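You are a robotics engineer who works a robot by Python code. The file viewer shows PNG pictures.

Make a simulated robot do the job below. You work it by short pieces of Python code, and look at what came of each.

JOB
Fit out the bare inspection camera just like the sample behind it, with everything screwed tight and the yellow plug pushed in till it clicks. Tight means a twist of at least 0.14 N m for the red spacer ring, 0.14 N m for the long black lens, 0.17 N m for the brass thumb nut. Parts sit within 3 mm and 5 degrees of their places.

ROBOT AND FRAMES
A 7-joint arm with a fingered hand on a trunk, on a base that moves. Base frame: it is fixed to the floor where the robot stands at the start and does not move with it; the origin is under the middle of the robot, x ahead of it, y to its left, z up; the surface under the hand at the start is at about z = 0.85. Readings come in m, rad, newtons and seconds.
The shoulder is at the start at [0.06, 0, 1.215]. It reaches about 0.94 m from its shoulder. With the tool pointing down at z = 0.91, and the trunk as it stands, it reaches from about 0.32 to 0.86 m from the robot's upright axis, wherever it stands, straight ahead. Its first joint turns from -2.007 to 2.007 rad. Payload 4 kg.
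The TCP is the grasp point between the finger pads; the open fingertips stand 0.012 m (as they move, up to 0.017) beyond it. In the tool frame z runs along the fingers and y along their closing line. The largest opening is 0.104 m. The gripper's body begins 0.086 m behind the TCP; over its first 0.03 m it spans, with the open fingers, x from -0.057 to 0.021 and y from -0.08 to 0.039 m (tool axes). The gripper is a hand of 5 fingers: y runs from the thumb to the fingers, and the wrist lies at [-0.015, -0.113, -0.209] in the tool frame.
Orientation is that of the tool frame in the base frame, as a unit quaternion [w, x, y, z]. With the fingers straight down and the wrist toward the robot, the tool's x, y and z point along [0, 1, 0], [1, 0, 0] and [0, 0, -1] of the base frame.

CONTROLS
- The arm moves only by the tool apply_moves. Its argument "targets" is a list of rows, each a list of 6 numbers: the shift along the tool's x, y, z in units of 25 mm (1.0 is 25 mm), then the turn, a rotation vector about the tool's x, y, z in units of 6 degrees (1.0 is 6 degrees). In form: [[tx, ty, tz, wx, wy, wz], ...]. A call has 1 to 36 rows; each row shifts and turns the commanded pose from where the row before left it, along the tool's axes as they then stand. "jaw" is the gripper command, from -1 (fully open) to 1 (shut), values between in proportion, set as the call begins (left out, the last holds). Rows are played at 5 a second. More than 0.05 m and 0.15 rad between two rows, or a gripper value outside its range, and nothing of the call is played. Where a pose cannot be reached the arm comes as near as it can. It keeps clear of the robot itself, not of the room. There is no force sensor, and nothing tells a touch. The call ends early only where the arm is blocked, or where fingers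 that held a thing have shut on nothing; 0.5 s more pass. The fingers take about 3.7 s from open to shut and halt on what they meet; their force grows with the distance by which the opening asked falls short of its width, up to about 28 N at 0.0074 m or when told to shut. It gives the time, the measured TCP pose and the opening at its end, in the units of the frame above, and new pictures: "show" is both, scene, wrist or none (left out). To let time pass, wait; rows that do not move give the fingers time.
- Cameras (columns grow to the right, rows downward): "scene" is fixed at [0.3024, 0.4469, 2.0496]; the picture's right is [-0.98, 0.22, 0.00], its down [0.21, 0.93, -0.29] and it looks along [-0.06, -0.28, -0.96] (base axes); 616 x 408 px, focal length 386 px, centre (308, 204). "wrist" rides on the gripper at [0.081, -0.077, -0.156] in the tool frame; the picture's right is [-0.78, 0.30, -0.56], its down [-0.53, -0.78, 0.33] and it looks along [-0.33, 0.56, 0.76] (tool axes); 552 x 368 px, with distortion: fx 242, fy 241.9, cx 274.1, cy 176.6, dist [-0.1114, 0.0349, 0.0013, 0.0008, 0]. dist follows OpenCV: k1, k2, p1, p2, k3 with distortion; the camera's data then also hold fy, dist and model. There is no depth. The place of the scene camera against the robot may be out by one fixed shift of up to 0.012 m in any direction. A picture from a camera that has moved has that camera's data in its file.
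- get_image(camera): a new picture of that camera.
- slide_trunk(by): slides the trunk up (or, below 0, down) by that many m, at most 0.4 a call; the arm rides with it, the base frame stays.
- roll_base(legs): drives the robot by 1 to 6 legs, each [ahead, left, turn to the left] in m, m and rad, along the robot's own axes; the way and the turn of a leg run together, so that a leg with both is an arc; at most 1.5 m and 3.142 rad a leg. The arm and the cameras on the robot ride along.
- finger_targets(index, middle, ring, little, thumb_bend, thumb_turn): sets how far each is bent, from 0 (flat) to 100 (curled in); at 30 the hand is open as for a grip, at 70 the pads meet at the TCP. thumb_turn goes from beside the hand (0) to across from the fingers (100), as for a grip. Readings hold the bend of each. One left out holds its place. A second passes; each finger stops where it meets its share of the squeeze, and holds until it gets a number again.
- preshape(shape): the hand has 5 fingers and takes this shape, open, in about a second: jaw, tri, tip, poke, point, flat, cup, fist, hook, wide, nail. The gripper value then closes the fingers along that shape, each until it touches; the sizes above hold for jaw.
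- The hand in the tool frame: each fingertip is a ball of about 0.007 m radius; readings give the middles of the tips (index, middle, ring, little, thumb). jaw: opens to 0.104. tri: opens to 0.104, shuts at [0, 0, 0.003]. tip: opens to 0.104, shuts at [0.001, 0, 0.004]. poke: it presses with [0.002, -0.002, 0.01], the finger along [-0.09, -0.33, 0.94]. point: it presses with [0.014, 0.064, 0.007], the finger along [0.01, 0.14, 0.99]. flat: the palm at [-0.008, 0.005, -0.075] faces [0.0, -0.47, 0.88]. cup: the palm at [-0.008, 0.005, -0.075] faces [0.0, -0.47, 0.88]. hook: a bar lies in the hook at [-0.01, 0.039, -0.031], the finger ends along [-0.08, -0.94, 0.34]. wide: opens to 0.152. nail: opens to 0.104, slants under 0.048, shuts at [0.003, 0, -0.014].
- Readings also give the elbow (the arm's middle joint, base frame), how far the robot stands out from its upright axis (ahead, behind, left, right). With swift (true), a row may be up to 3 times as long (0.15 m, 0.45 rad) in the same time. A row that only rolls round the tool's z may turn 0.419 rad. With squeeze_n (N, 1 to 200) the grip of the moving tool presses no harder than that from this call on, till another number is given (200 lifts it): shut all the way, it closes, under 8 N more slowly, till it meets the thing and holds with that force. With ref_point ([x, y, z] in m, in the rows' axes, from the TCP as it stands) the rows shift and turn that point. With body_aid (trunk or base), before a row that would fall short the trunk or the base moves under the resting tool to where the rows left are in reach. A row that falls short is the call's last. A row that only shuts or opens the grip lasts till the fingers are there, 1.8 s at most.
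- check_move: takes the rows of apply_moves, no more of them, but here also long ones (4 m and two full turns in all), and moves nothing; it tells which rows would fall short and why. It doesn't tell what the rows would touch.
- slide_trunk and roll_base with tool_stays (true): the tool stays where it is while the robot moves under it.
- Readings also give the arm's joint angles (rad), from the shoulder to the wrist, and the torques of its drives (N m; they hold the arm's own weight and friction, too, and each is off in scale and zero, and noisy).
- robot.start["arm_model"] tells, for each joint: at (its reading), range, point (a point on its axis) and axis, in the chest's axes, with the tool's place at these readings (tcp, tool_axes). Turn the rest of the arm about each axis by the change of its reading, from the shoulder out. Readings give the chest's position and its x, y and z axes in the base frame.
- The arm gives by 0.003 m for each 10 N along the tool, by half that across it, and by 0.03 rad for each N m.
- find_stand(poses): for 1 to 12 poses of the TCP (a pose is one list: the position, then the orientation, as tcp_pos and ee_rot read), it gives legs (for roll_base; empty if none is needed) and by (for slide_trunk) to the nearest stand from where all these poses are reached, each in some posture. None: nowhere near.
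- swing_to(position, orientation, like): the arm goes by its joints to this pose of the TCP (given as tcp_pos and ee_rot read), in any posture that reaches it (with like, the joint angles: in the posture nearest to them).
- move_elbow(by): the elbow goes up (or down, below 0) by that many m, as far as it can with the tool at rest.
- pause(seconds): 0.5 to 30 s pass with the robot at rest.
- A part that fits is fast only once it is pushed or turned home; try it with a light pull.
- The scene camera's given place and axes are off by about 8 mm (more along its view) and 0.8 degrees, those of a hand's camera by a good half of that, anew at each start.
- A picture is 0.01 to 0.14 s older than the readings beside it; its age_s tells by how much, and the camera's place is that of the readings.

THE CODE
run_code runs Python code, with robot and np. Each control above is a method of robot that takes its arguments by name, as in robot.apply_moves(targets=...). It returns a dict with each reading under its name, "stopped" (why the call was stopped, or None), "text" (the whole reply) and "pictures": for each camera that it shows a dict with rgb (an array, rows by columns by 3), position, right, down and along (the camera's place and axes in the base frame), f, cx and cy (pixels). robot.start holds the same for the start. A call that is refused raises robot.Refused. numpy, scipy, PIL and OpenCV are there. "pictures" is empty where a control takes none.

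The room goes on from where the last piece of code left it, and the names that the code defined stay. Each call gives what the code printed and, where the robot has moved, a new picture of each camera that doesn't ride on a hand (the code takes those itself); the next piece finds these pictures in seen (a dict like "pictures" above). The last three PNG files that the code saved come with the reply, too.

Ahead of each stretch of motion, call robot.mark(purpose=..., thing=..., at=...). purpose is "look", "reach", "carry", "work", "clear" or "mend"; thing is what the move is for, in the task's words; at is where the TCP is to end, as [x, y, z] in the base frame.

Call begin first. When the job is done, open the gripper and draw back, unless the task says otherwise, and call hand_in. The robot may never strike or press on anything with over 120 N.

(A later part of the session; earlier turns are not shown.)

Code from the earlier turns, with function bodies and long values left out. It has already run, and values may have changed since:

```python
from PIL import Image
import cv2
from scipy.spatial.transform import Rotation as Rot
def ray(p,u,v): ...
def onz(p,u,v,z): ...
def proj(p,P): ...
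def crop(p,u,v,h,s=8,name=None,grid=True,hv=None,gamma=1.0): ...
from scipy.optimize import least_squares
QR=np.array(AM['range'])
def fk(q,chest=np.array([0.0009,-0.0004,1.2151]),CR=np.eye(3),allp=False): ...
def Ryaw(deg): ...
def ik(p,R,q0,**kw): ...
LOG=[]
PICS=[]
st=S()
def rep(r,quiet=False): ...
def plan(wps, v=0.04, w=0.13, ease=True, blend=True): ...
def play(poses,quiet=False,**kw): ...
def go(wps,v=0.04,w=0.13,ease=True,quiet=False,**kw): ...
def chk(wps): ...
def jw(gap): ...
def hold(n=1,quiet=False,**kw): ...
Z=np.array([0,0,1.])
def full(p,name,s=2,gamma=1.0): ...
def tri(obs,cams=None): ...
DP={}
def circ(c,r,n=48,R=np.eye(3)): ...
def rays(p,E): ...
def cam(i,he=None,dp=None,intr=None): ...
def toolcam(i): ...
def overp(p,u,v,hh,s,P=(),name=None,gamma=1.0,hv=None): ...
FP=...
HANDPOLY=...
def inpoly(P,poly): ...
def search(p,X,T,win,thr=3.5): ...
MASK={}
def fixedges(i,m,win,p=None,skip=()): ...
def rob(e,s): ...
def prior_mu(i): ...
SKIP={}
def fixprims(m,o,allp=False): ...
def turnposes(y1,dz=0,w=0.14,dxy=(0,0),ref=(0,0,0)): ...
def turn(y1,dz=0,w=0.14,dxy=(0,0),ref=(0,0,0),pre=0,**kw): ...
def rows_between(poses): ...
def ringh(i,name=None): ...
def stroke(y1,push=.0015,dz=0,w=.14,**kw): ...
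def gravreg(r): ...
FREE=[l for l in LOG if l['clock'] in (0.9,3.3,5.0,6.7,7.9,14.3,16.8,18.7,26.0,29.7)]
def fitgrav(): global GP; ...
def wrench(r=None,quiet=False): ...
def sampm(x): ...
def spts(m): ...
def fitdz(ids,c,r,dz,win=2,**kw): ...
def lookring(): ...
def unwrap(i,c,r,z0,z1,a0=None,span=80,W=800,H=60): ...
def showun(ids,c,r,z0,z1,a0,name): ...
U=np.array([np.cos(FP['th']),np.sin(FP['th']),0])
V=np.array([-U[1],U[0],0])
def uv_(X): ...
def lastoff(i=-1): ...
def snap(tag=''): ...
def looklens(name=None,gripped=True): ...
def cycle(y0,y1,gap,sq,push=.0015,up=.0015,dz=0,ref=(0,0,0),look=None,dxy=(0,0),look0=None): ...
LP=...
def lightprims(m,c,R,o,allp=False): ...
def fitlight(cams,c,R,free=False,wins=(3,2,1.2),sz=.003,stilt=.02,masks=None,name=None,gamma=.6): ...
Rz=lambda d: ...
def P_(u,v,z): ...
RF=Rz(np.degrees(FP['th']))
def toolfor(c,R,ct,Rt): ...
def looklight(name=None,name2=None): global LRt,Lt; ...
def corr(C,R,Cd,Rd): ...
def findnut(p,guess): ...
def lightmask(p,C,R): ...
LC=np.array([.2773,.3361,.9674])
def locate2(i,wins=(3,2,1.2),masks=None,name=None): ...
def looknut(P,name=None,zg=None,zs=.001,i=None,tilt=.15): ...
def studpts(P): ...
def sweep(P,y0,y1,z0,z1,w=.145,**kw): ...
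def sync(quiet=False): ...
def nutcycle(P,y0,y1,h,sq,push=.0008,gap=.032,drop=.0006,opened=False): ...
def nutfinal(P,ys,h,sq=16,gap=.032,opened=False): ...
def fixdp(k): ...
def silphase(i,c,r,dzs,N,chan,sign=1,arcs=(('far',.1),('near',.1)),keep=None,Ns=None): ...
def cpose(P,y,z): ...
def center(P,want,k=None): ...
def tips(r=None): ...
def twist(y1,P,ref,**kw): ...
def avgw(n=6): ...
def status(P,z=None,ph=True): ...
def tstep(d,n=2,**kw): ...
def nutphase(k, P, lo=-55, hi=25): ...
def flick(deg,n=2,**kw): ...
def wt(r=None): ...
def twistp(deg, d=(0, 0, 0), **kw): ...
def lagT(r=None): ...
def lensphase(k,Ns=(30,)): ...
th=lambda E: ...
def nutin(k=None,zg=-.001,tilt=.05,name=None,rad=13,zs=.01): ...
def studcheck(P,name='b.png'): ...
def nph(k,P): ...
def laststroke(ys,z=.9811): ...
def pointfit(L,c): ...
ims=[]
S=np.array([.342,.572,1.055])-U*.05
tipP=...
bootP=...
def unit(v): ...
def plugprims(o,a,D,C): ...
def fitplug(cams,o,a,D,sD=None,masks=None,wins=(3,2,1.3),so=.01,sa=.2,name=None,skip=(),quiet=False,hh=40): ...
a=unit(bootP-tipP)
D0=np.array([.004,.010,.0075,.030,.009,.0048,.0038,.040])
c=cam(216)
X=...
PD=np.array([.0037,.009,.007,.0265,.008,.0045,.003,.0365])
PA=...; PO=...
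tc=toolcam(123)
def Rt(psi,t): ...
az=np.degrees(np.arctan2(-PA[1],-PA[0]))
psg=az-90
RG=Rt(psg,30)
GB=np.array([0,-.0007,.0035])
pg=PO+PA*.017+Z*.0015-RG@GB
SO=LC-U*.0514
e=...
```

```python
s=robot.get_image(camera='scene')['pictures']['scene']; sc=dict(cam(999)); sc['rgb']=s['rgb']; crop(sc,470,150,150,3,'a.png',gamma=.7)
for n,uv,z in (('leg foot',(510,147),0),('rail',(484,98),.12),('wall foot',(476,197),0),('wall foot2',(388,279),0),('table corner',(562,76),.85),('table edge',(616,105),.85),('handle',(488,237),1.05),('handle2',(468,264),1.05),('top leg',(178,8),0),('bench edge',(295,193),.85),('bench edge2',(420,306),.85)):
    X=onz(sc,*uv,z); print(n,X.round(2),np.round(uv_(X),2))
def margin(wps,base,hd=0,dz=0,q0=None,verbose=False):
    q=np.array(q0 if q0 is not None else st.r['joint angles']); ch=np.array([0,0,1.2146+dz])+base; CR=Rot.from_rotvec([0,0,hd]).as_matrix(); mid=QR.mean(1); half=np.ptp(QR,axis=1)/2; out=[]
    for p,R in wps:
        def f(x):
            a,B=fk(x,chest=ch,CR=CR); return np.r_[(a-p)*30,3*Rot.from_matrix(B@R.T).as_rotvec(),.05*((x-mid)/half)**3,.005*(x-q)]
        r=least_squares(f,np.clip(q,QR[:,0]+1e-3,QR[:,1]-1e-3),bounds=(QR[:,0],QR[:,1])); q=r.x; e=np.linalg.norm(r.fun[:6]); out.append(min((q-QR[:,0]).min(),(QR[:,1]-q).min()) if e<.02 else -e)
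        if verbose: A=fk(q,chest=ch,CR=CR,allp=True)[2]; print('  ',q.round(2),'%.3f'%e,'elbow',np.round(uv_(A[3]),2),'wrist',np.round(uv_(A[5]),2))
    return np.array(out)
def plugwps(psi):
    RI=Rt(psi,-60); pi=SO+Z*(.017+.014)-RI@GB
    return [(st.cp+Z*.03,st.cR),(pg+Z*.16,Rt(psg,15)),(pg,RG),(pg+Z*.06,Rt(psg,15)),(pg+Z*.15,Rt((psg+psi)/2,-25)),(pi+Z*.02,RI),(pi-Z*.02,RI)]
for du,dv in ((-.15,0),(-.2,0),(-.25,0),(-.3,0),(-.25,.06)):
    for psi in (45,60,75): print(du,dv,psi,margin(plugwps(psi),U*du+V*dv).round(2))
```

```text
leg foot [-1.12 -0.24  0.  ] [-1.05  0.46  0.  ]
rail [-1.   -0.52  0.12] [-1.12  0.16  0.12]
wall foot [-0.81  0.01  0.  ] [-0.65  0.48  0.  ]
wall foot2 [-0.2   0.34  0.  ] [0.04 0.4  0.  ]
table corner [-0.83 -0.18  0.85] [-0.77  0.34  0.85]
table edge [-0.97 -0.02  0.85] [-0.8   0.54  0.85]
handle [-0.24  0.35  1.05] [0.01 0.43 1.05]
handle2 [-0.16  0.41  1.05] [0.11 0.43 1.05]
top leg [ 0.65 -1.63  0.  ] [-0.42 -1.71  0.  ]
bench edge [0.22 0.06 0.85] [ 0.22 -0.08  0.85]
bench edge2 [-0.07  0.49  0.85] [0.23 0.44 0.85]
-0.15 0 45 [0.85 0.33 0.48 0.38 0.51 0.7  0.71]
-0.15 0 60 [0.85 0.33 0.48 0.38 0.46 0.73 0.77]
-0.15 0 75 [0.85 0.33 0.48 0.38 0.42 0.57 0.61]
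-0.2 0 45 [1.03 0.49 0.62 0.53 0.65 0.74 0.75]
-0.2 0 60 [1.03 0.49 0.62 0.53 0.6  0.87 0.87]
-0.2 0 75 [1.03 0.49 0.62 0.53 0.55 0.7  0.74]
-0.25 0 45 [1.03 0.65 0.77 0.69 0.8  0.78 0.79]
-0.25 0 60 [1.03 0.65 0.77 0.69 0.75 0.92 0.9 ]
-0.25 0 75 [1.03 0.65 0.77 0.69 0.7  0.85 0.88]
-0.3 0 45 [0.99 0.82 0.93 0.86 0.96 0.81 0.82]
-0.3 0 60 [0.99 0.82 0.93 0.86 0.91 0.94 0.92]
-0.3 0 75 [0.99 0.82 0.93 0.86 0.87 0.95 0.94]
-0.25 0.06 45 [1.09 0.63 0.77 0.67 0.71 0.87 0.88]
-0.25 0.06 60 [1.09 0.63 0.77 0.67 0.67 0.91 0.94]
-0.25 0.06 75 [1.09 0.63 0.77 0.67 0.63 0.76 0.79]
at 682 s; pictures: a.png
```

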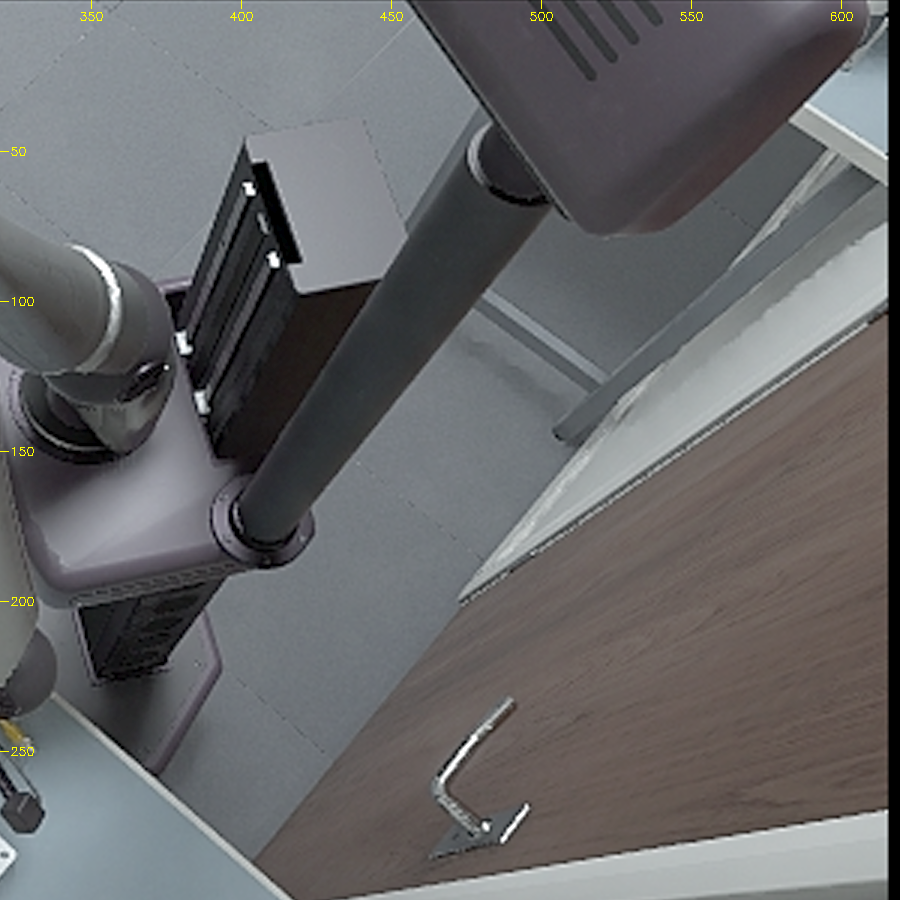

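```python
robot.mark(purpose='reach',thing='yellow plug',at=[float(x) for x in pg])
go([(st.cp+Z*.04+V*.005,Ryaw(16))],v=.015,ease=False,jaw=jw(.03)); rep(robot.preshape(shape='tip')); sync(True)
r=robot.roll_base(legs=[[float(-.2*U[0]),float(-.2*U[1]),0]]); st.cp=st.cp-.2*U; rep(r); print(r['text']); sync(); k=snap('plug'); full(PICS[k],'a.png',gamma=.8)
```

```text
t 683.8 p [0.3077 0.2974 1.0372] yaw 16.1 dp(mm) [ 0.3 -0.2 -0.9] dR(mrad) [-3.2  2.4  1.7] gap 0.0288 bend [58.0, 59.0, 95.0, 96.0, 59.0, 100.0] tq [0.45, -9.79, 1.95, -4.31, -0.57, -0.34, 0.05] 
t 684.6 p [0.3078 0.2973 1.0371] yaw 16.1 dp(mm) [ 0.4 -0.3 -1. ] dR(mrad) [-3.2  2.4  1.7] gap 0.0987 bend [30.0, 91.0, 95.0, 96.0, 33.0, 98.0] tq [-0.09, -9.47, 2.06, -4.7, -0.51, -0.45, 0.02] 
t 686.4 p [0.147  0.1791 1.0376] yaw 15.8 dp(mm) [ 2.6 -2.5 -0.3] dR(mrad) [-0.9  2.3 -2.6] gap 0.0989 bend [31.0, 93.0, 95.0, 96.0, 21.0, 98.0] tq [0.33, -10.22, 2.32, -4.86, -0.45, -0.41, -0.01] 
clock: 686.4
tcp_pos: [0.147, 0.1791, 1.0376]
ee_rot: [-0.001, 0.603, 0.798, -0.001]
finger_gap: 0.0989
shape: tip
bend: [31.0, 93.0, 95.0, 96.0, 21.0, 98.0]
fingertips: [[0.0, 0.0558, 0.0029], [-0.0086, -0.0041, -0.047], [-0.0255, -0.0065, -0.0569], [-0.0364, -0.0082, -0.0617], [0.0001, -0.0598, 0.0004]]
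joint angles: [-0.309, 0.442, 0.833, 2.286, 1.524, -0.731, -1.005]
joint torques: [0.33, -10.22, 2.32, -4.86, -0.45, -0.41, -0.01]
elbow: [0.0381, -0.0722, 1.5336]
trunk travel left (down, up): [-0.795, 0.195]
robot x, y, heading: [-0.1628, -0.1197, -0.007]
stands out: [0.374, 0.276, 0.333, 0.276]
chest position: [-0.1626, -0.1148, 1.2147]
chest axes: [[1.0, -0.003, -0.0016], [0.003, 1.0, -0.002], [0.0017, 0.002, 1.0]]
sync dp [ 0.1 -2.6 -0.3] dR [-1.6 -0.5 -1.1] res 0.24
pic 217 plug
at 686 s; pictures: scene, a.png
```

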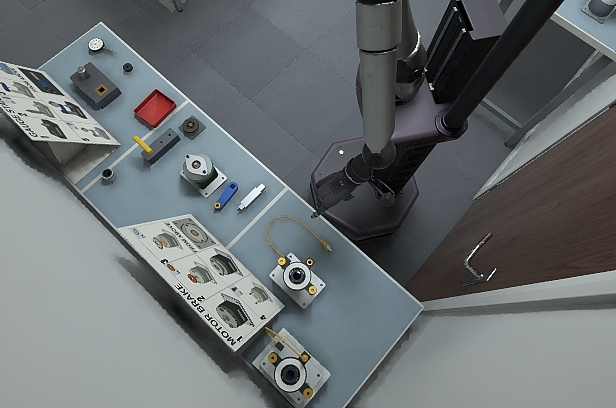

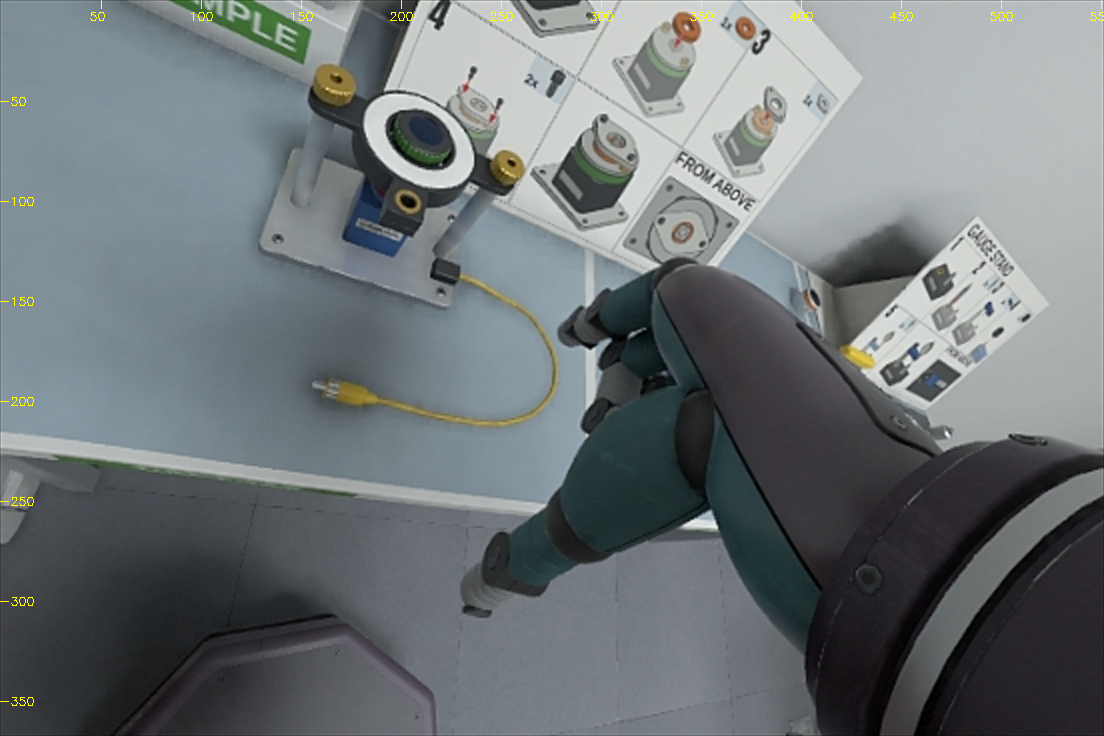

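```python
def locate3(i,sp=.003,sr=.005,mu=None,masks=None,name=None,wins=(4,3,2,1.2),view=(250,200,150,3)):
    masks=masks or [HANDPOLY]; mu=prior_mu(i) if mu is None else mu; x=mu.copy(); sig=np.array([sp]*3+[sr]*3); SKIP[i]=('mi','mo','sh','sL','sR','st'); MASK[i]=masks+lightmask(cam(i,dp=x),LC,RF)
    for win in wins:
        c=cam(i,dp=x); ed=fixedges(i,FP,win,c,SKIP[i]); pr=fixprims(FP,c['position'],True); Xs=[pr[n][0][e[2]] for n,e in ed.items()]; Es=[e[0] for e in ed.values()]; Ns=[e[1] for e in ed.values()]
        for n,(X,T) in lightprims(LP,LC,RF,c['position'])[0].items():
            if n[0]=='h': continue
            E,N,ok=search(c,X,T,win)
            for poly in masks: ok&=~inpoly(E,poly)
            Xs.append(X[ok]);Es.append(E[ok]);Ns.append(N[ok])
        X,E,N=map(np.vstack,(Xs,Es,Ns))
        s=least_squares(lambda y:np.r_[rob(np.sum((proj(cam(i,dp=y),X)-E)*N,1),win/3)/.6,(y-mu)/sig],x,x_scale=1e-3); x=s.x
    DP[i]=x; c=cam(i); sd=np.sqrt(np.diag(np.linalg.inv(s.jac.T@s.jac))); print('loc',i,c['tp'],'-cmd',((c['tp']-PICS[i]['cp'])*1e3).round(1),'+-',(sd[:3]*1e3).round(1),'rot',(Rot.from_matrix(c['tR']@PICS[i]['cR'].T).as_rotvec()*1e3).round(1),'n',len(X),'mad %.2f'%(np.median(abs(s.fun[:-6]))*.6))
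    if name: overp(c,*view,[X,c['position']+rays(c,E)],name,.7)
    return c
c=locate3(217); fitplug([c],PO,PA,PD,so=.002,sa=.02,skip=('pin1','pin-1'))
pre=pg-RG[:,2]*.035
wps=[(pg-RG[:,2]*.11-U*.03,Rt(psg-4,22)),(pre,RG)]; chk(wps+[(pg,RG)]); P=plan(wps,v=.014,w=.08); print(len(P))
if 'every row is in reach' in robot.check_move(targets=rows_between([(st.cp,st.cR)]+P))['text']:
    play(P,jaw=jw(.030)); FREE.append(LOG[-1]); sync(); k=snap('plug'); c=locate3(k,name='b.png',view=(230,130,130,3)); tc=toolcam(k)
    o,a,_=fitplug([tc],c['tR'].T@(PO-c['tp']),c['tR'].T@PA,PD,so=.002,sa=.02,skip=('pin1','pin-1'),name='a.png',hh=60); print('pred',c['tR'].T@(PO-c['tp']),c['tR'].T@PA); print(st.r['joint angles'],st.r['elbow'])
```

```text
loc 217 [0.1476 0.1787 1.0375] -cmd [ 3.1 -0.3 -0.1] +- [0.5 0.4 0.5] rot [-0.1  3.9  1.6] n 273 mad 0.13
plug o [0.1612 0.2628 0.856 ] +- [0.7 0.3 1.8] a [ 0.556 -0.831 -0.022] +- [0.018 0.017] D [ 3.7  9.   7.  26.5  8.   4.5  3.  36.5] mad 0.27 47
every row is in reach
fingertips at the last pose, as now bent (base frame): [[0.218, 0.28, 0.859], [0.186, 0.22, 0.898], [0.194, 0.203, 0.898], [0.201, 0.191, 0.897], [0.122, 0.215, 0.861]]
15
t 690.6 p [0.1808 0.233  0.8924] yaw 34.0 dp(mm) [-1.3 -0.2  0.6] dR(mrad) [-1.6 -0.4  1.7] gap 0.0294 bend [58.0, 93.0, 95.0, 96.0, 58.0, 100.0] tq [-0.27, -15.62, 6.08, -0.54, -0.44, -0.39, 0.04] 
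sync dp [0.2 0.2 0.7] dR [ 0.1 -0.9  0.7] res 0.27
pic 218 plug
loc 218 [0.1838 0.2316 0.8925] -cmd [ 1.5 -1.8  0.1] +- [0.3 0.3 0.2] rot [-3.8  7.8  5.6] n 239 mad 0.16
plug o [ 0.015  -0.0011  0.0507] +- [0.5 0.7 1.5] a [-0.874 -0.006 -0.486] +- [0.015 0.018] D [ 3.7  9.   7.  26.5  8.   4.5  3.  36.5] mad 0.38 45
pred [ 0.0157 -0.0007  0.0499] [-0.8731 -0.0061 -0.4876]
[0.141, 1.292, 0.833, 2.089, 0.117, -0.503, -0.539] [0.229, -0.1648, 1.3138]
at 691 s; pictures: scene, b.png, a.png
```

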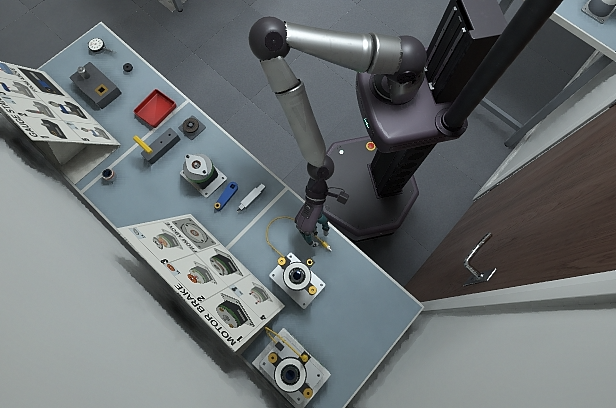

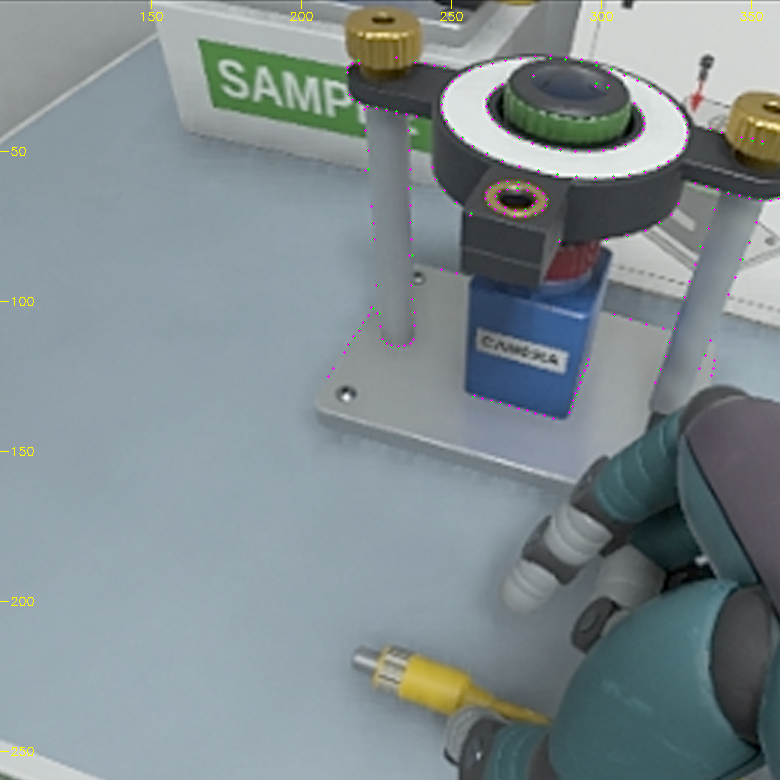

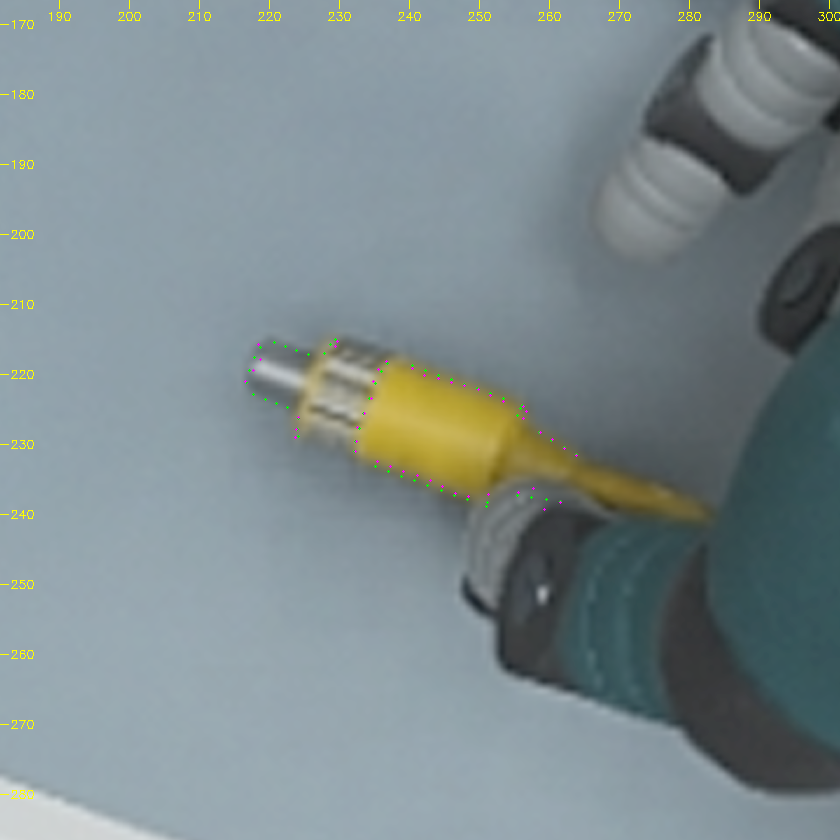

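```python
def plugin(k=None,o=None,a=None,so=.002,sa=.05,name='a.png'):
    k=snap('plug') if k is None else k; tc=toolcam(k); uv=proj(tc,np.array(PICS[k]['tips'][4]))[0]
    o,a,_=fitplug([tc],st.po if o is None else o,st.pa if a is None else a,PD,so=so,sa=sa,skip=('pin1','pin-1'),name=name,hh=44,masks=lambda j,E:(np.hypot(*(E-uv).T)>13)&~((E[:,0]>uv[0])&(E[:,1]>uv[1]-7)))
    st.po,st.pa=o,a; return k
d=np.array([.0010,-.0003,.0366]); st.po,st.pa=np.array([.0153,-.0009,.0503])-d,a
go([(st.cp+st.cR@d,st.cR)],v=.011); wt(); sync(True); k=snap('plug'); c=locate3(k); print('pred',c['tR'].T@(PO-c['tp'])); plugin(k); print('grip point',(st.po+st.pa*.017)*1e3)
```

```text
t 692.1 p [0.1722 0.2486 0.8632] yaw 34.0 dp(mm) [ 0.8 -0.5  2. ] dR(mrad) [-1.7  0.5  1. ] gap 0.0298 bend [58.0, 93.0, 95.0, 96.0, 58.0, 100.0] tq [-0.86, -14.52, 4.76, 0.68, -0.36, -0.05, -0.08] 
  tips [[-0.6, 22.5, 3.8], [-8.6, -4.1, -47.0], [0.5, -23.6, 3.5]] F(tool) [-0.8  0.2  4.5] M(tool) [-0.02  0.02  0.05]
pic 219 plug
loc 219 [0.1735 0.2483 0.8635] -cmd [ 2.1 -1.1  2.2] +- [0.3 0.3 0.2] rot [-1.6  7.5  5. ] n 213 mad 0.19
pred [ 0.0132 -0.0018  0.015 ]
plug o [ 0.013  -0.0019  0.0149] +- [0.6 0.6 1.2] a [-0.883 -0.008 -0.47 ] +- [0.018 0.037] D [ 3.7  9.   7.  26.5  8.   4.5  3.  36.5] mad 0.54 48
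grip point [-2.0196 -2.0143  6.8855]
at 692 s; pictures: scene, a.png
```

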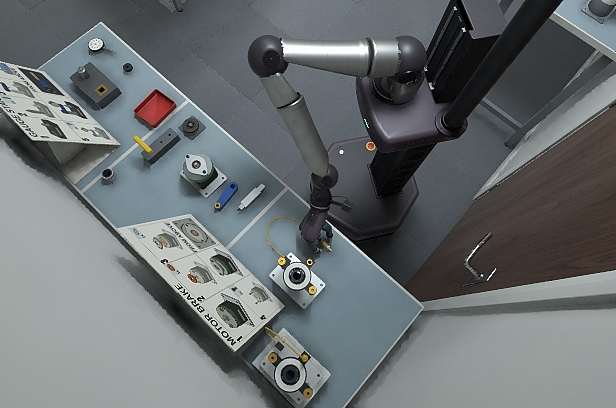

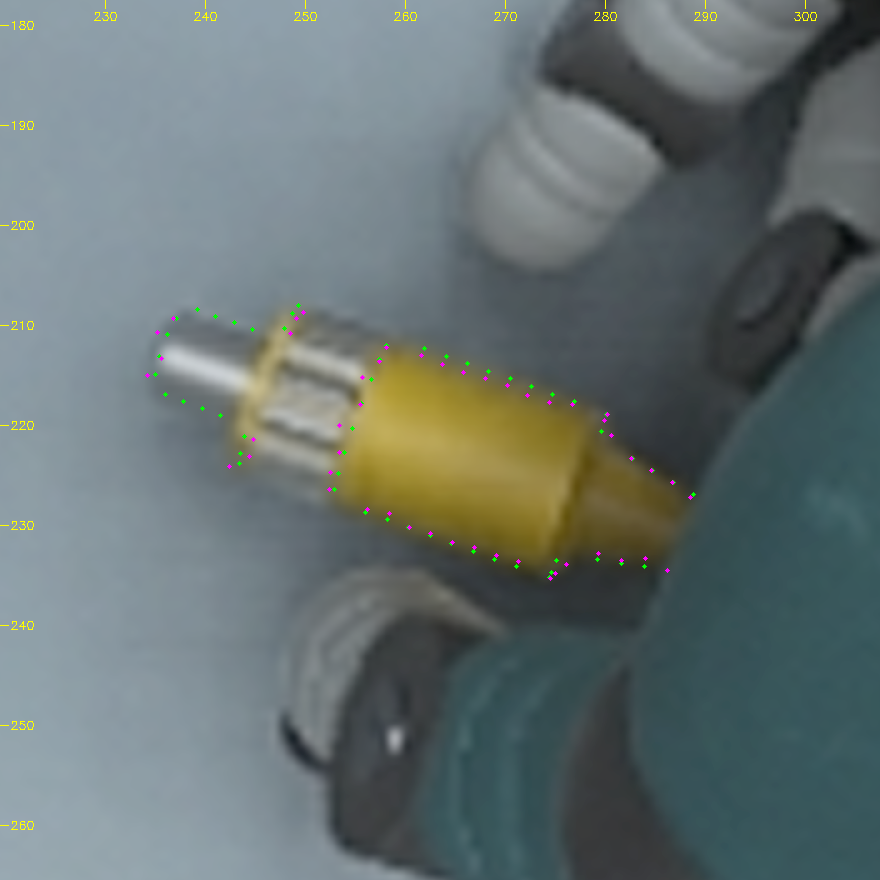

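```python
play([(st.cp+st.cR@np.array([0,-.0012,0]),st.cR)],jaw=1,squeeze_n=16); hold(1,jaw=1,squeeze_n=16); wt(); sync(True); k=snap('plug'); c=locate3(k); print('pred',c['tR'].T@(PO-c['tp'])); st.po=st.po+np.array([.0005,.001,-.001]); plugin(k); g=st.po+st.pa*.017; print('grip point',g*1e3,'world z',(c['tp']+c['tR']@g)[2])
```

```text
t 692.9 p [0.1701 0.2495 0.8637] yaw 34.1 dp(mm) [-0.4  0.8  2.4] dR(mrad) [-3.6  3.7  3.6] gap 0.0095 bend [66.0, 93.0, 95.0, 96.0, 65.0, 100.0] tq [-0.53, -14.26, 5.09, -1.11, -0.55, -0.58, -0.12] 
t 694.0 p [0.1697 0.2499 0.8619] yaw 34.1 dp(mm) [-0.8  1.2  0.6] dR(mrad) [-1.1  0.1  2.5] gap 0.0059 bend [69.0, 98.0, 100.0, 100.0, 66.0, 100.0] tq [0.11, -14.24, 5.27, -0.56, -0.51, -0.5, -0.07] 
  tips [[2.3, 8.4, 3.7], [-8.4, -3.9, -54.2], [0.9, -13.5, 2.8]] F(tool) [-1.2  2.7  5.2] M(tool) [-0.05  0.06  0.02]
pic 220 plug
loc 220 [0.1714 0.2481 0.8631] -cmd [ 1.6 -0.5  2.1] +- [0.3 0.3 0.2] rot [-2.   8.5  7.2] n 214 mad 0.20
pred [0.0125 0.     0.0142]
plug o [ 0.013  -0.003   0.0147] +- [0.6 0.8 1.3] a [-0.873  0.04  -0.487] +- [0.023 0.038] D [ 3.7  9.   7.  26.5  8.   4.5  3.  36.5] mad 0.28 28
grip point [-1.7908 -2.3011  6.4332] world z 0.8566867648503023
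at 694 s; pictures: scene, a.png
```

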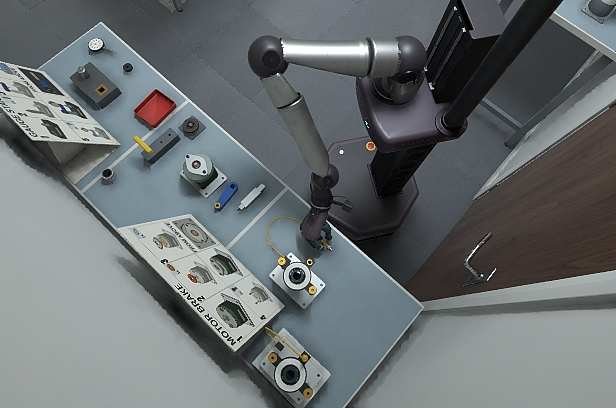

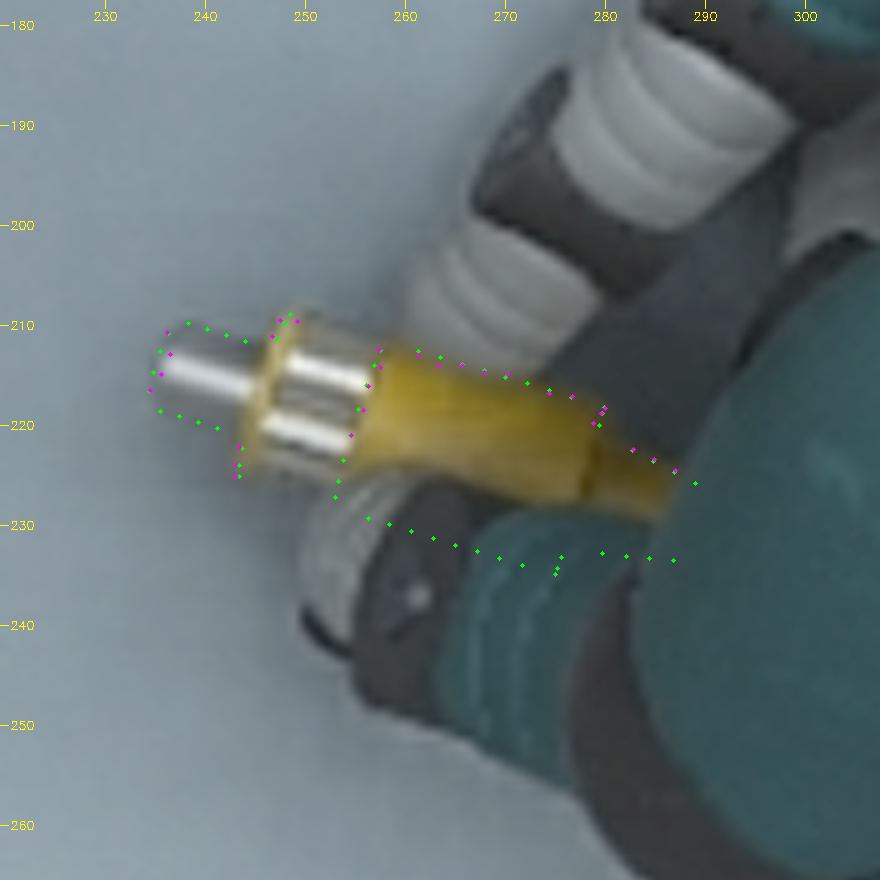

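```python
PSI=58; RI=Rt(PSI,-60); pi=SO+Z*(.017+.014)-RI@GB
robot.mark(purpose='carry',thing='yellow plug',at=[float(x) for x in pi-Z*.014])
play([(st.cp+Z*z,st.cR) for z in (.005,.012,.022)]); wt(); sync(True); k=plugin(); print('grip point',(st.po+st.pa*.016)*1e3)
```

```text
t 695.1 p [0.17   0.2488 0.8842] yaw 33.9 dp(mm) [0.1 0.2 1.2] dR(mrad) [-3.4 -1.1 -0.6] gap 0.0051 bend [68.0, 100.0, 100.0, 100.0, 66.0, 100.0] tq [0.33, -15.61, 6.42, 0.18, -0.51, -0.17, 0.05] 
  tips [[1.2, 8.0, 3.9], [-8.7, -1.8, -59.0], [-0.1, -14.8, 3.8]] F(tool) [ 0.3 -0.9 -1.8] M(tool) [0.05 0.07 0.07]
pic 221 plug
plug o [ 0.0122 -0.0036  0.0145] +- [0.6 0.8 1.3] a [-0.872  0.059 -0.487] +- [0.023 0.037] D [ 3.7  9.   7.  26.5  8.   4.5  3.  36.5] mad 0.31 29
grip point [-1.7833 -2.6618  6.7129]
at 695 s; pictures: scene, a.png
```

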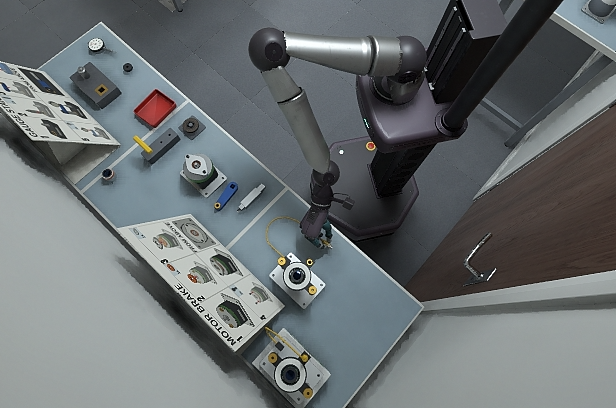

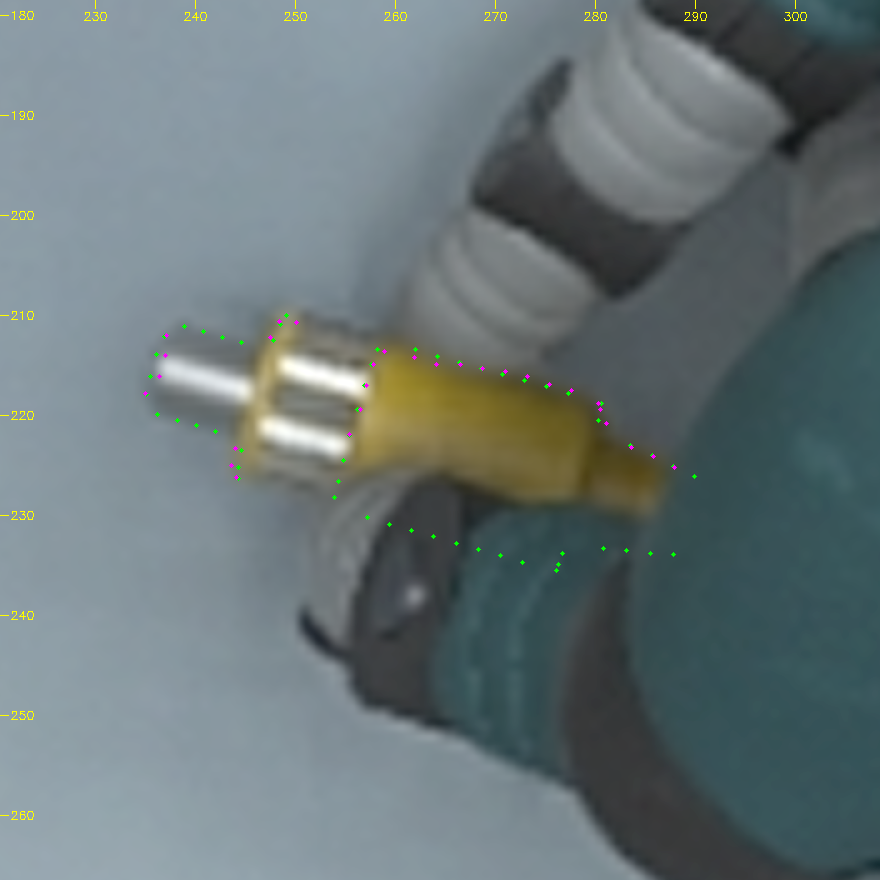

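```python
def align(R,a): 
    v=R@a; ax=np.cross(v,Z); return Rot.from_rotvec(ax/np.linalg.norm(ax)*np.arccos(v@Z)).as_matrix()@R
RI2=align(RI,st.pa); ph=SO+Z*(.009+.014)-RI2@st.po-np.array([.0015,-.0005,0])
wps=[(pg+Z*.08,Rt(psg+2,8)),(pg+Z*.15+U*.02,Rt(46,-32)),(ph+Z*.018-U*.012,Rt(56,-56)),(ph,RI2)]
P=plan(wps,v=.014,w=.11); print(len(P)); t=robot.check_move(targets=rows_between([(st.cp,st.cR)]+P+[(ph-Z*.03,RI2)]))['text']; print(t)
if 'every row is in reach' in t:
    play(P); wt(); sync(); k=snap('plug'); full(PICS[k],'b.png',gamma=.8); c=locate3(k); plugin(k,sa=.15); print(st.r['joint angles'],st.r['elbow'])
```

```text
19
every row is in reach
fingertips at the last pose, as now bent (base frame): [[0.237, 0.318, 0.976], [0.187, 0.334, 1.015], [0.187, 0.331, 1.032], [0.187, 0.327, 1.045], [0.224, 0.299, 0.976]]
t 699.4 p [0.2281 0.3126 1.0089] yaw 58.0 dp(mm) [-1.5  0.1  0.6] dR(mrad) [ 0.6  3.  -0.6] gap 0.0065 bend [68.0, 100.0, 100.0, 100.0, 66.0, 100.0] tq [-0.43, -18.34, 1.22, -4.13, -0.73, -1.22, 0.07] 
  tips [[1.2, 8.0, 3.9], [-8.7, -1.8, -59.0], [0.4, -14.7, 4.0]] F(tool) [-1.  -1.2 -0.6] M(tool) [-0.21 -0.04 -0.04]
sync dp [ 0.1  0.2 -0.1] dR [ 0.4 -0.1 -0.1] res 0.19
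pic 222 plug
loc 222 [0.2272 0.3123 1.0084] -cmd [-2.5 -0.3  0.2] +- [0.4 0.2 0.1] rot [7.3 3.6 7.6] n 248 mad 0.20
plug o [ 0.0128 -0.0029  0.0151] +- [0.7 0.9 1.4] a [-0.904  0.035 -0.426] +- [0.029 0.055] D [ 3.7  9.   7.  26.5  8.   4.5  3.  36.5] mad 0.34 29
[-1.065, 0.935, 0.293, 1.758, 1.21, -1.22, -1.752] [0.0319, 0.1296, 1.4236]
at 700 s; pictures: scene, b.png, a.png
```

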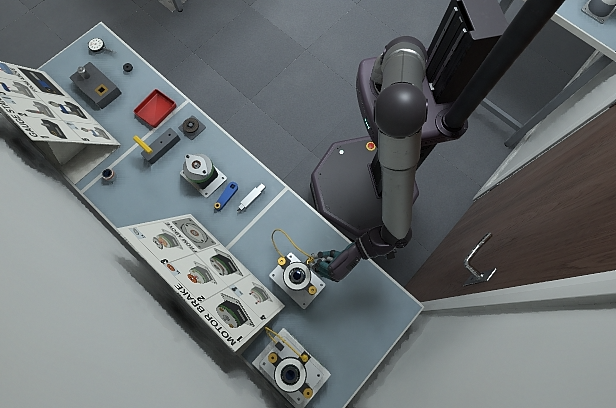

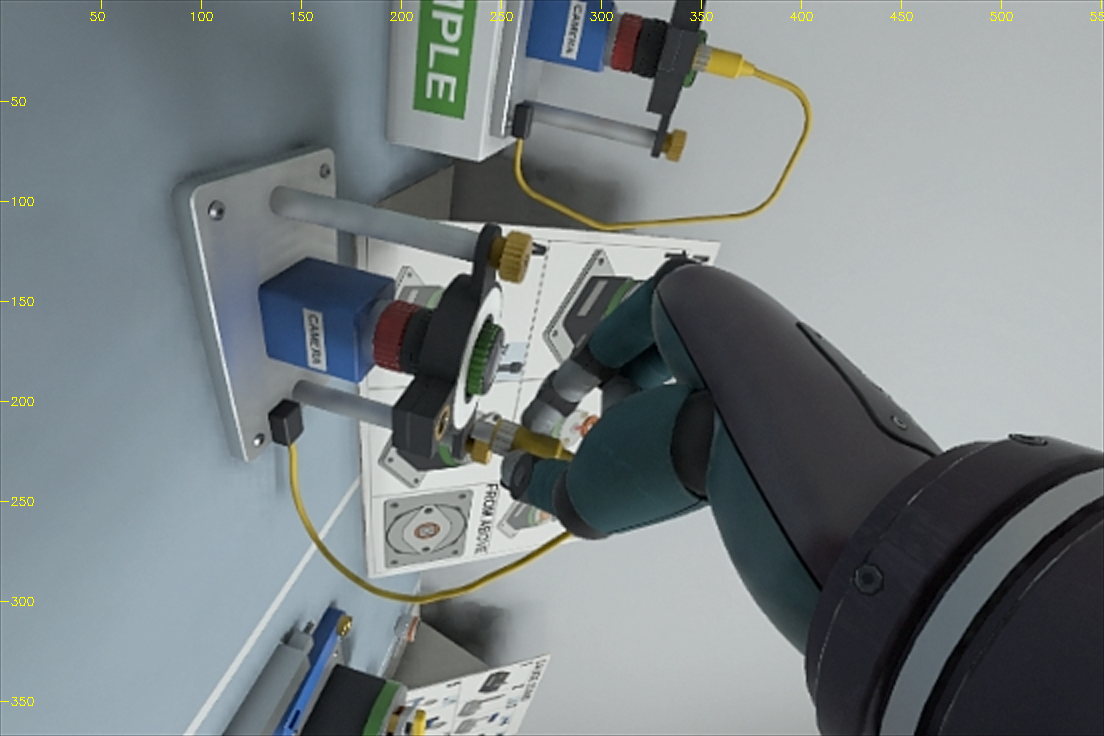

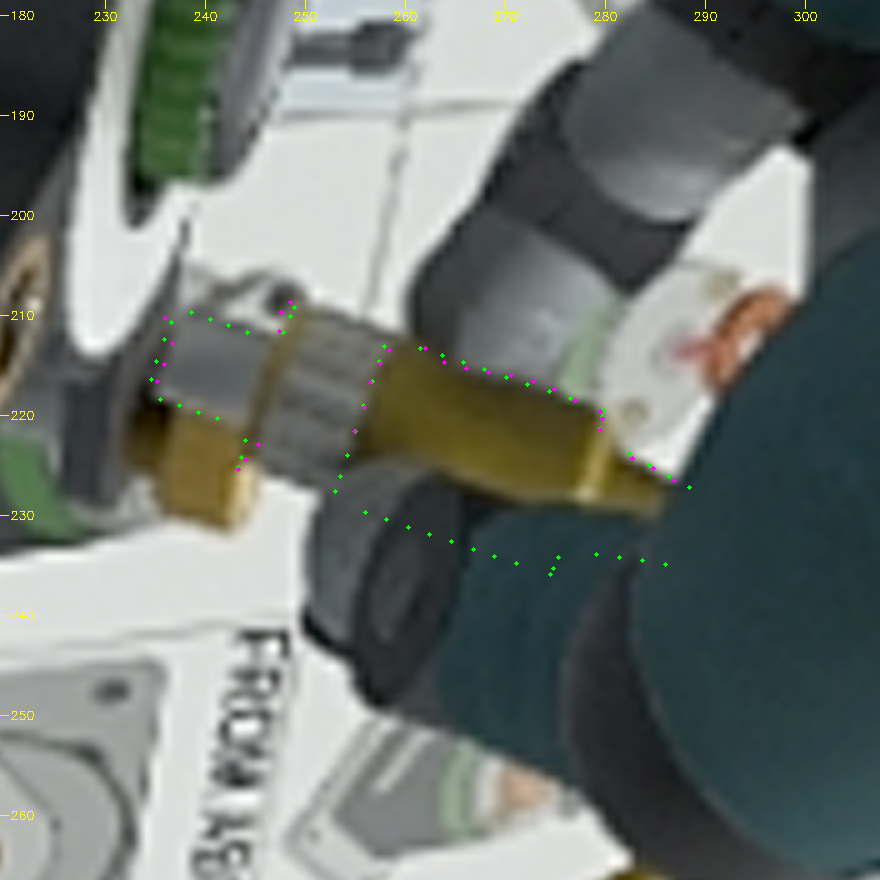

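```python
def plugoff(k):
    c=cam(k); tip=c['tp']+c['tR']@(st.po-st.pa*.009); v=unit((SO-c['position'])*[1,1,0]); w=np.cross(Z,v); d=tip-SO; A=c['tR']@st.pa
    print('tip off',(d*1e3).round(1),'along view %.1f across %.1f'%(d@v*1e3,d@w*1e3),'axis',A.round(3),'along %.3f across %.3f'%(A@v,A@w)); return d,A
plugin(222,o=np.array([.0124,-.0033,.0144]),a=unit(np.array([-.875,.055,-.48])),so=.0007,sa=.03,name=None); d,A=plugoff(222)
R=Rot.from_rotvec(np.cross(A,Z)).as_matrix()@st.cR; tipl=st.po-st.pa*.009; p=st.cp+st.cR@tipl-d+Z*.003-R@tipl; print((p-st.cp)*1e3); assert np.linalg.norm(p-st.cp)<.02
go([(p,R)],v=.005,ease=False); wt(); sync(True); k=snap('plug'); c=locate3(k,sp=.002,sr=.006); plugin(k,so=.0005,sa=.02,name=None); d,A=plugoff(k)
overp(c,250,215,36,13,[circ(SO,.005,24),circ(SO,.0078,30),c['tp']+np.vstack([v[0] for v in plugprims(st.po,st.pa,PD,toolcam(k)['position']).values()])@c['tR'].T],'a.png',.6);
```

```text
plug o [ 0.0126 -0.0035  0.0148] +- [0.3 0.5 0.6] a [-0.88   0.032 -0.473] +- [0.019 0.027] D [ 3.7  9.   7.  26.5  8.   4.5  3.  36.5] mad 0.40 28
tip off [-3.9  1.  13.6] along view -4.0 across 0.4 axis [ 0.003 -0.039  0.999] along 0.009 across -0.038
[  3.7853   0.077  -10.8301]
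t 700.9 p [0.231  0.313  0.9973] yaw 58.1 dp(mm) [-2.4  0.3 -0. ] dR(mrad) [-2.2 -2.2  0.3] gap 0.0064 bend [68.0, 100.0, 100.0, 100.0, 66.0, 100.0] tq [-0.27, -18.51, 0.98, -4.54, -0.63, -1.24, 0.04] 
  tips [[1.2, 8.0, 3.9], [-8.7, -1.8, -59.0], [0.4, -14.7, 4.0]] F(tool) [-0.8 -0.6 -0.2] M(tool) [-0.04 -0.09 -0.04]
pic 223 plug
loc 223 [0.2306 0.3131 0.9982] -cmd [-3.   0.4  0.9] +- [0.4 0.2 0.1] rot [ 6.8 -1.9  7.9] n 238 mad 0.19
plug o [ 0.0126 -0.0034  0.0148] +- [0.3 0.3 0.4] a [-0.882  0.031 -0.47 ] +- [0.014 0.019] D [ 3.7  9.   7.  26.5  8.   4.5  3.  36.5] mad 0.30 28
tip off [-0.2  0.8  3.6] along view -0.3 across 0.7 axis [-0.004 -0.001  1.   ] along -0.003 across -0.002
at 701 s; pictures: scene, a.png
```

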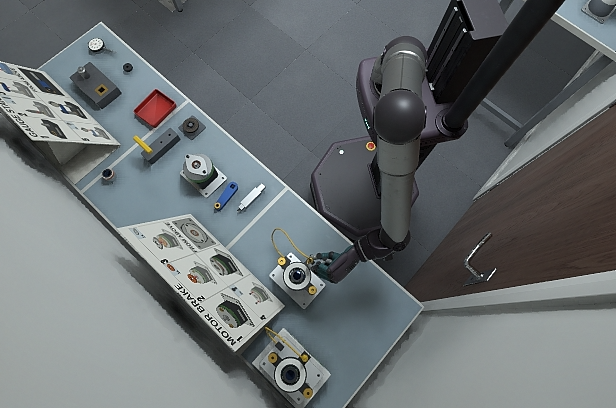

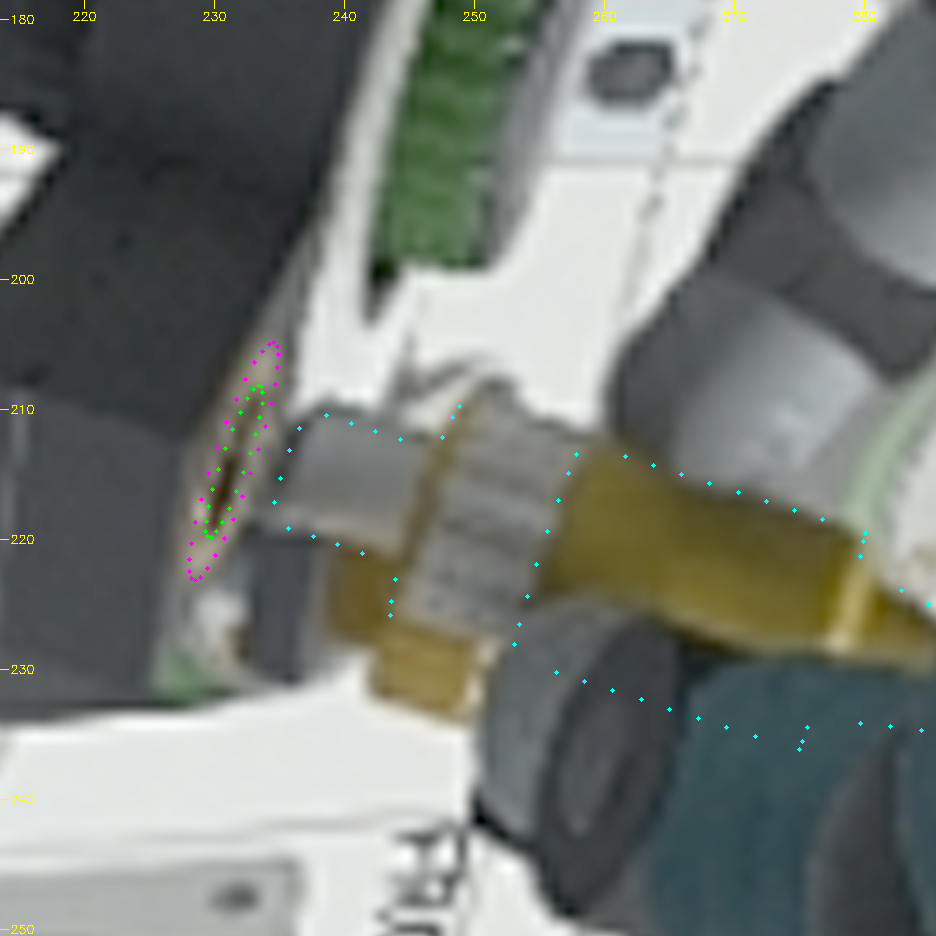

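```python
def plugview(name='a.png',so=.0008,sa=.04):
    wt(); sync(True); k=snap('plug'); c=locate3(k,sp=.002,sr=.006,mu=DP[len(PICS)-2]+np.r_[PICS[-2]['tp']-PICS[-2]['cp']+PICS[-1]['cp']-PICS[-1]['tp'],0,0,0]*0); plugin(k,so=so,sa=sa,name=None); d,A=plugoff(k); print('  F world',wrench(quiet=True)[:3].round(1))
    overp(c,255,215,36,13,[circ(SO,.0078,16),c['tp']+np.vstack([v[0] for v in plugprims(st.po,st.pa,PD,toolcam(k)['position']).values()])@c['tR'].T],name,.6); return d,A
robot.mark(purpose='work',thing='yellow plug',at=[0.2306,0.3125,0.985])
p0=st.cp+np.array([.0003,-.0011,0]); play([(p0-Z*z,st.cR) for z in (.0015,.004,.007)]); d,A=plugview()
```

```text
t 702.3 p [0.2336 0.3117 0.9923] yaw 58.1 dp(mm) [-0.2  0.1  2. ] dR(mrad) [-1.5 -1.8  0.2] gap 0.0065 bend [68.0, 100.0, 100.0, 100.0, 66.0, 100.0] tq [0.56, -17.57, 1.18, -3.76, -0.44, -0.68, 0.14] 
  tips [[1.2, 8.0, 3.9], [-8.7, -1.8, -59.0], [0.3, -14.7, 2.5]] F(tool) [1.4 0.  2. ] M(tool) [-0.13  0.   -0.07]
pic 224 plug
loc 224 [0.2325 0.3121 0.9922] -cmd [-1.5  0.6  1.9] +- [0.4 0.2 0.1] rot [6.6 0.  9.9] n 226 mad 0.19
plug o [ 0.0119 -0.0035  0.0145] +- [0.3 0.5 0.7] a [-0.886  0.063 -0.459] +- [0.02  0.036] D [ 3.7  9.   7.  26.5  8.   4.5  3.  36.5] mad 0.30 28
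tip off [ 1.5 -0.6 -1.5] along view 1.6 across -0.4 axis [0.024 0.02  1.   ] along 0.021 across 0.023
  F world [ 1.  -0.6 -2.2]
at 702 s; pictures: scene, a.png
```

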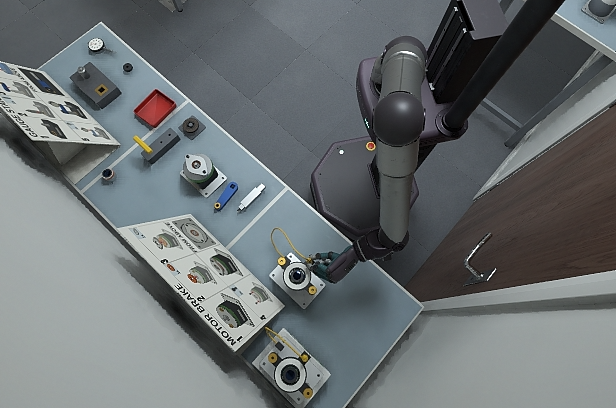

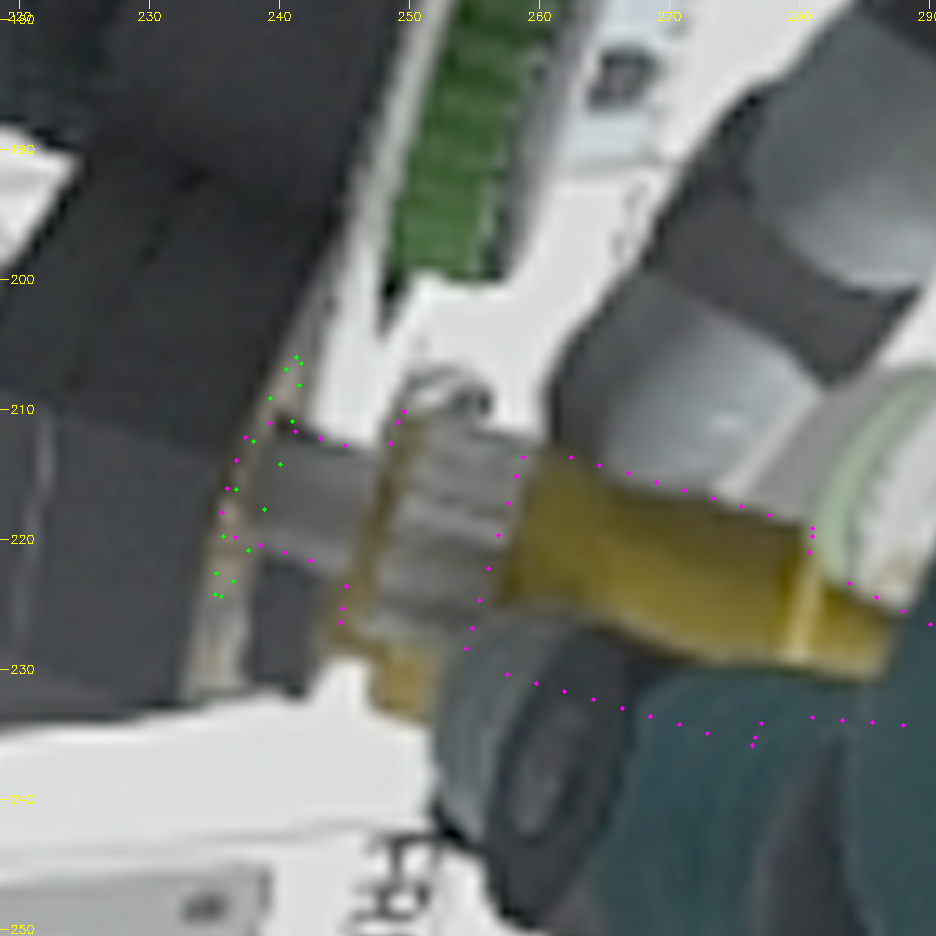

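```python
p0=st.cp+np.array([-.0011,-.0002,0]); play([(p0-Z*z,st.cR) for z in (.0005,.0025)],jaw=1,squeeze_n=21); d,A=plugview()
```

```text
t 703.1 p [0.2334 0.3102 0.9918] yaw 58.2 dp(mm) [ 0.5 -1.1  4. ] dR(mrad) [ 0.6 -5.2  1.7] gap 0.0045 bend [69.0, 100.0, 100.0, 100.0, 66.0, 100.0] tq [0.15, -15.48, 1.03, -2.89, 0.12, -0.27, 0.16] 
  tips [[0.7, 6.8, 3.8], [-8.7, -1.8, -59.0], [-0.1, -12.9, 2.6]] F(tool) [ 3.9 -1.4  3. ] M(tool) [-0.05 -0.08 -0.06]
pic 225 plug
loc 225 [0.2314 0.3114 0.9911] -cmd [-1.3 -0.   3.5] +- [0.4 0.2 0.1] rot [ 9.5 -3.5 12.7] n 221 mad 0.18
plug o [ 0.0113 -0.004   0.0147] +- [0.4 0.5 0.7] a [-0.892  0.071 -0.447] +- [0.022 0.035] D [ 3.7  9.   7.  26.5  8.   4.5  3.  36.5] mad 0.51 27
tip off [ 0.5 -1.9 -2.2] along view 0.8 across -1.8 axis [0.036 0.016 0.999] along 0.033 across 0.021
  F world [ 0.1 -1.5 -4.9]
at 703 s; pictures: scene, a.png
```

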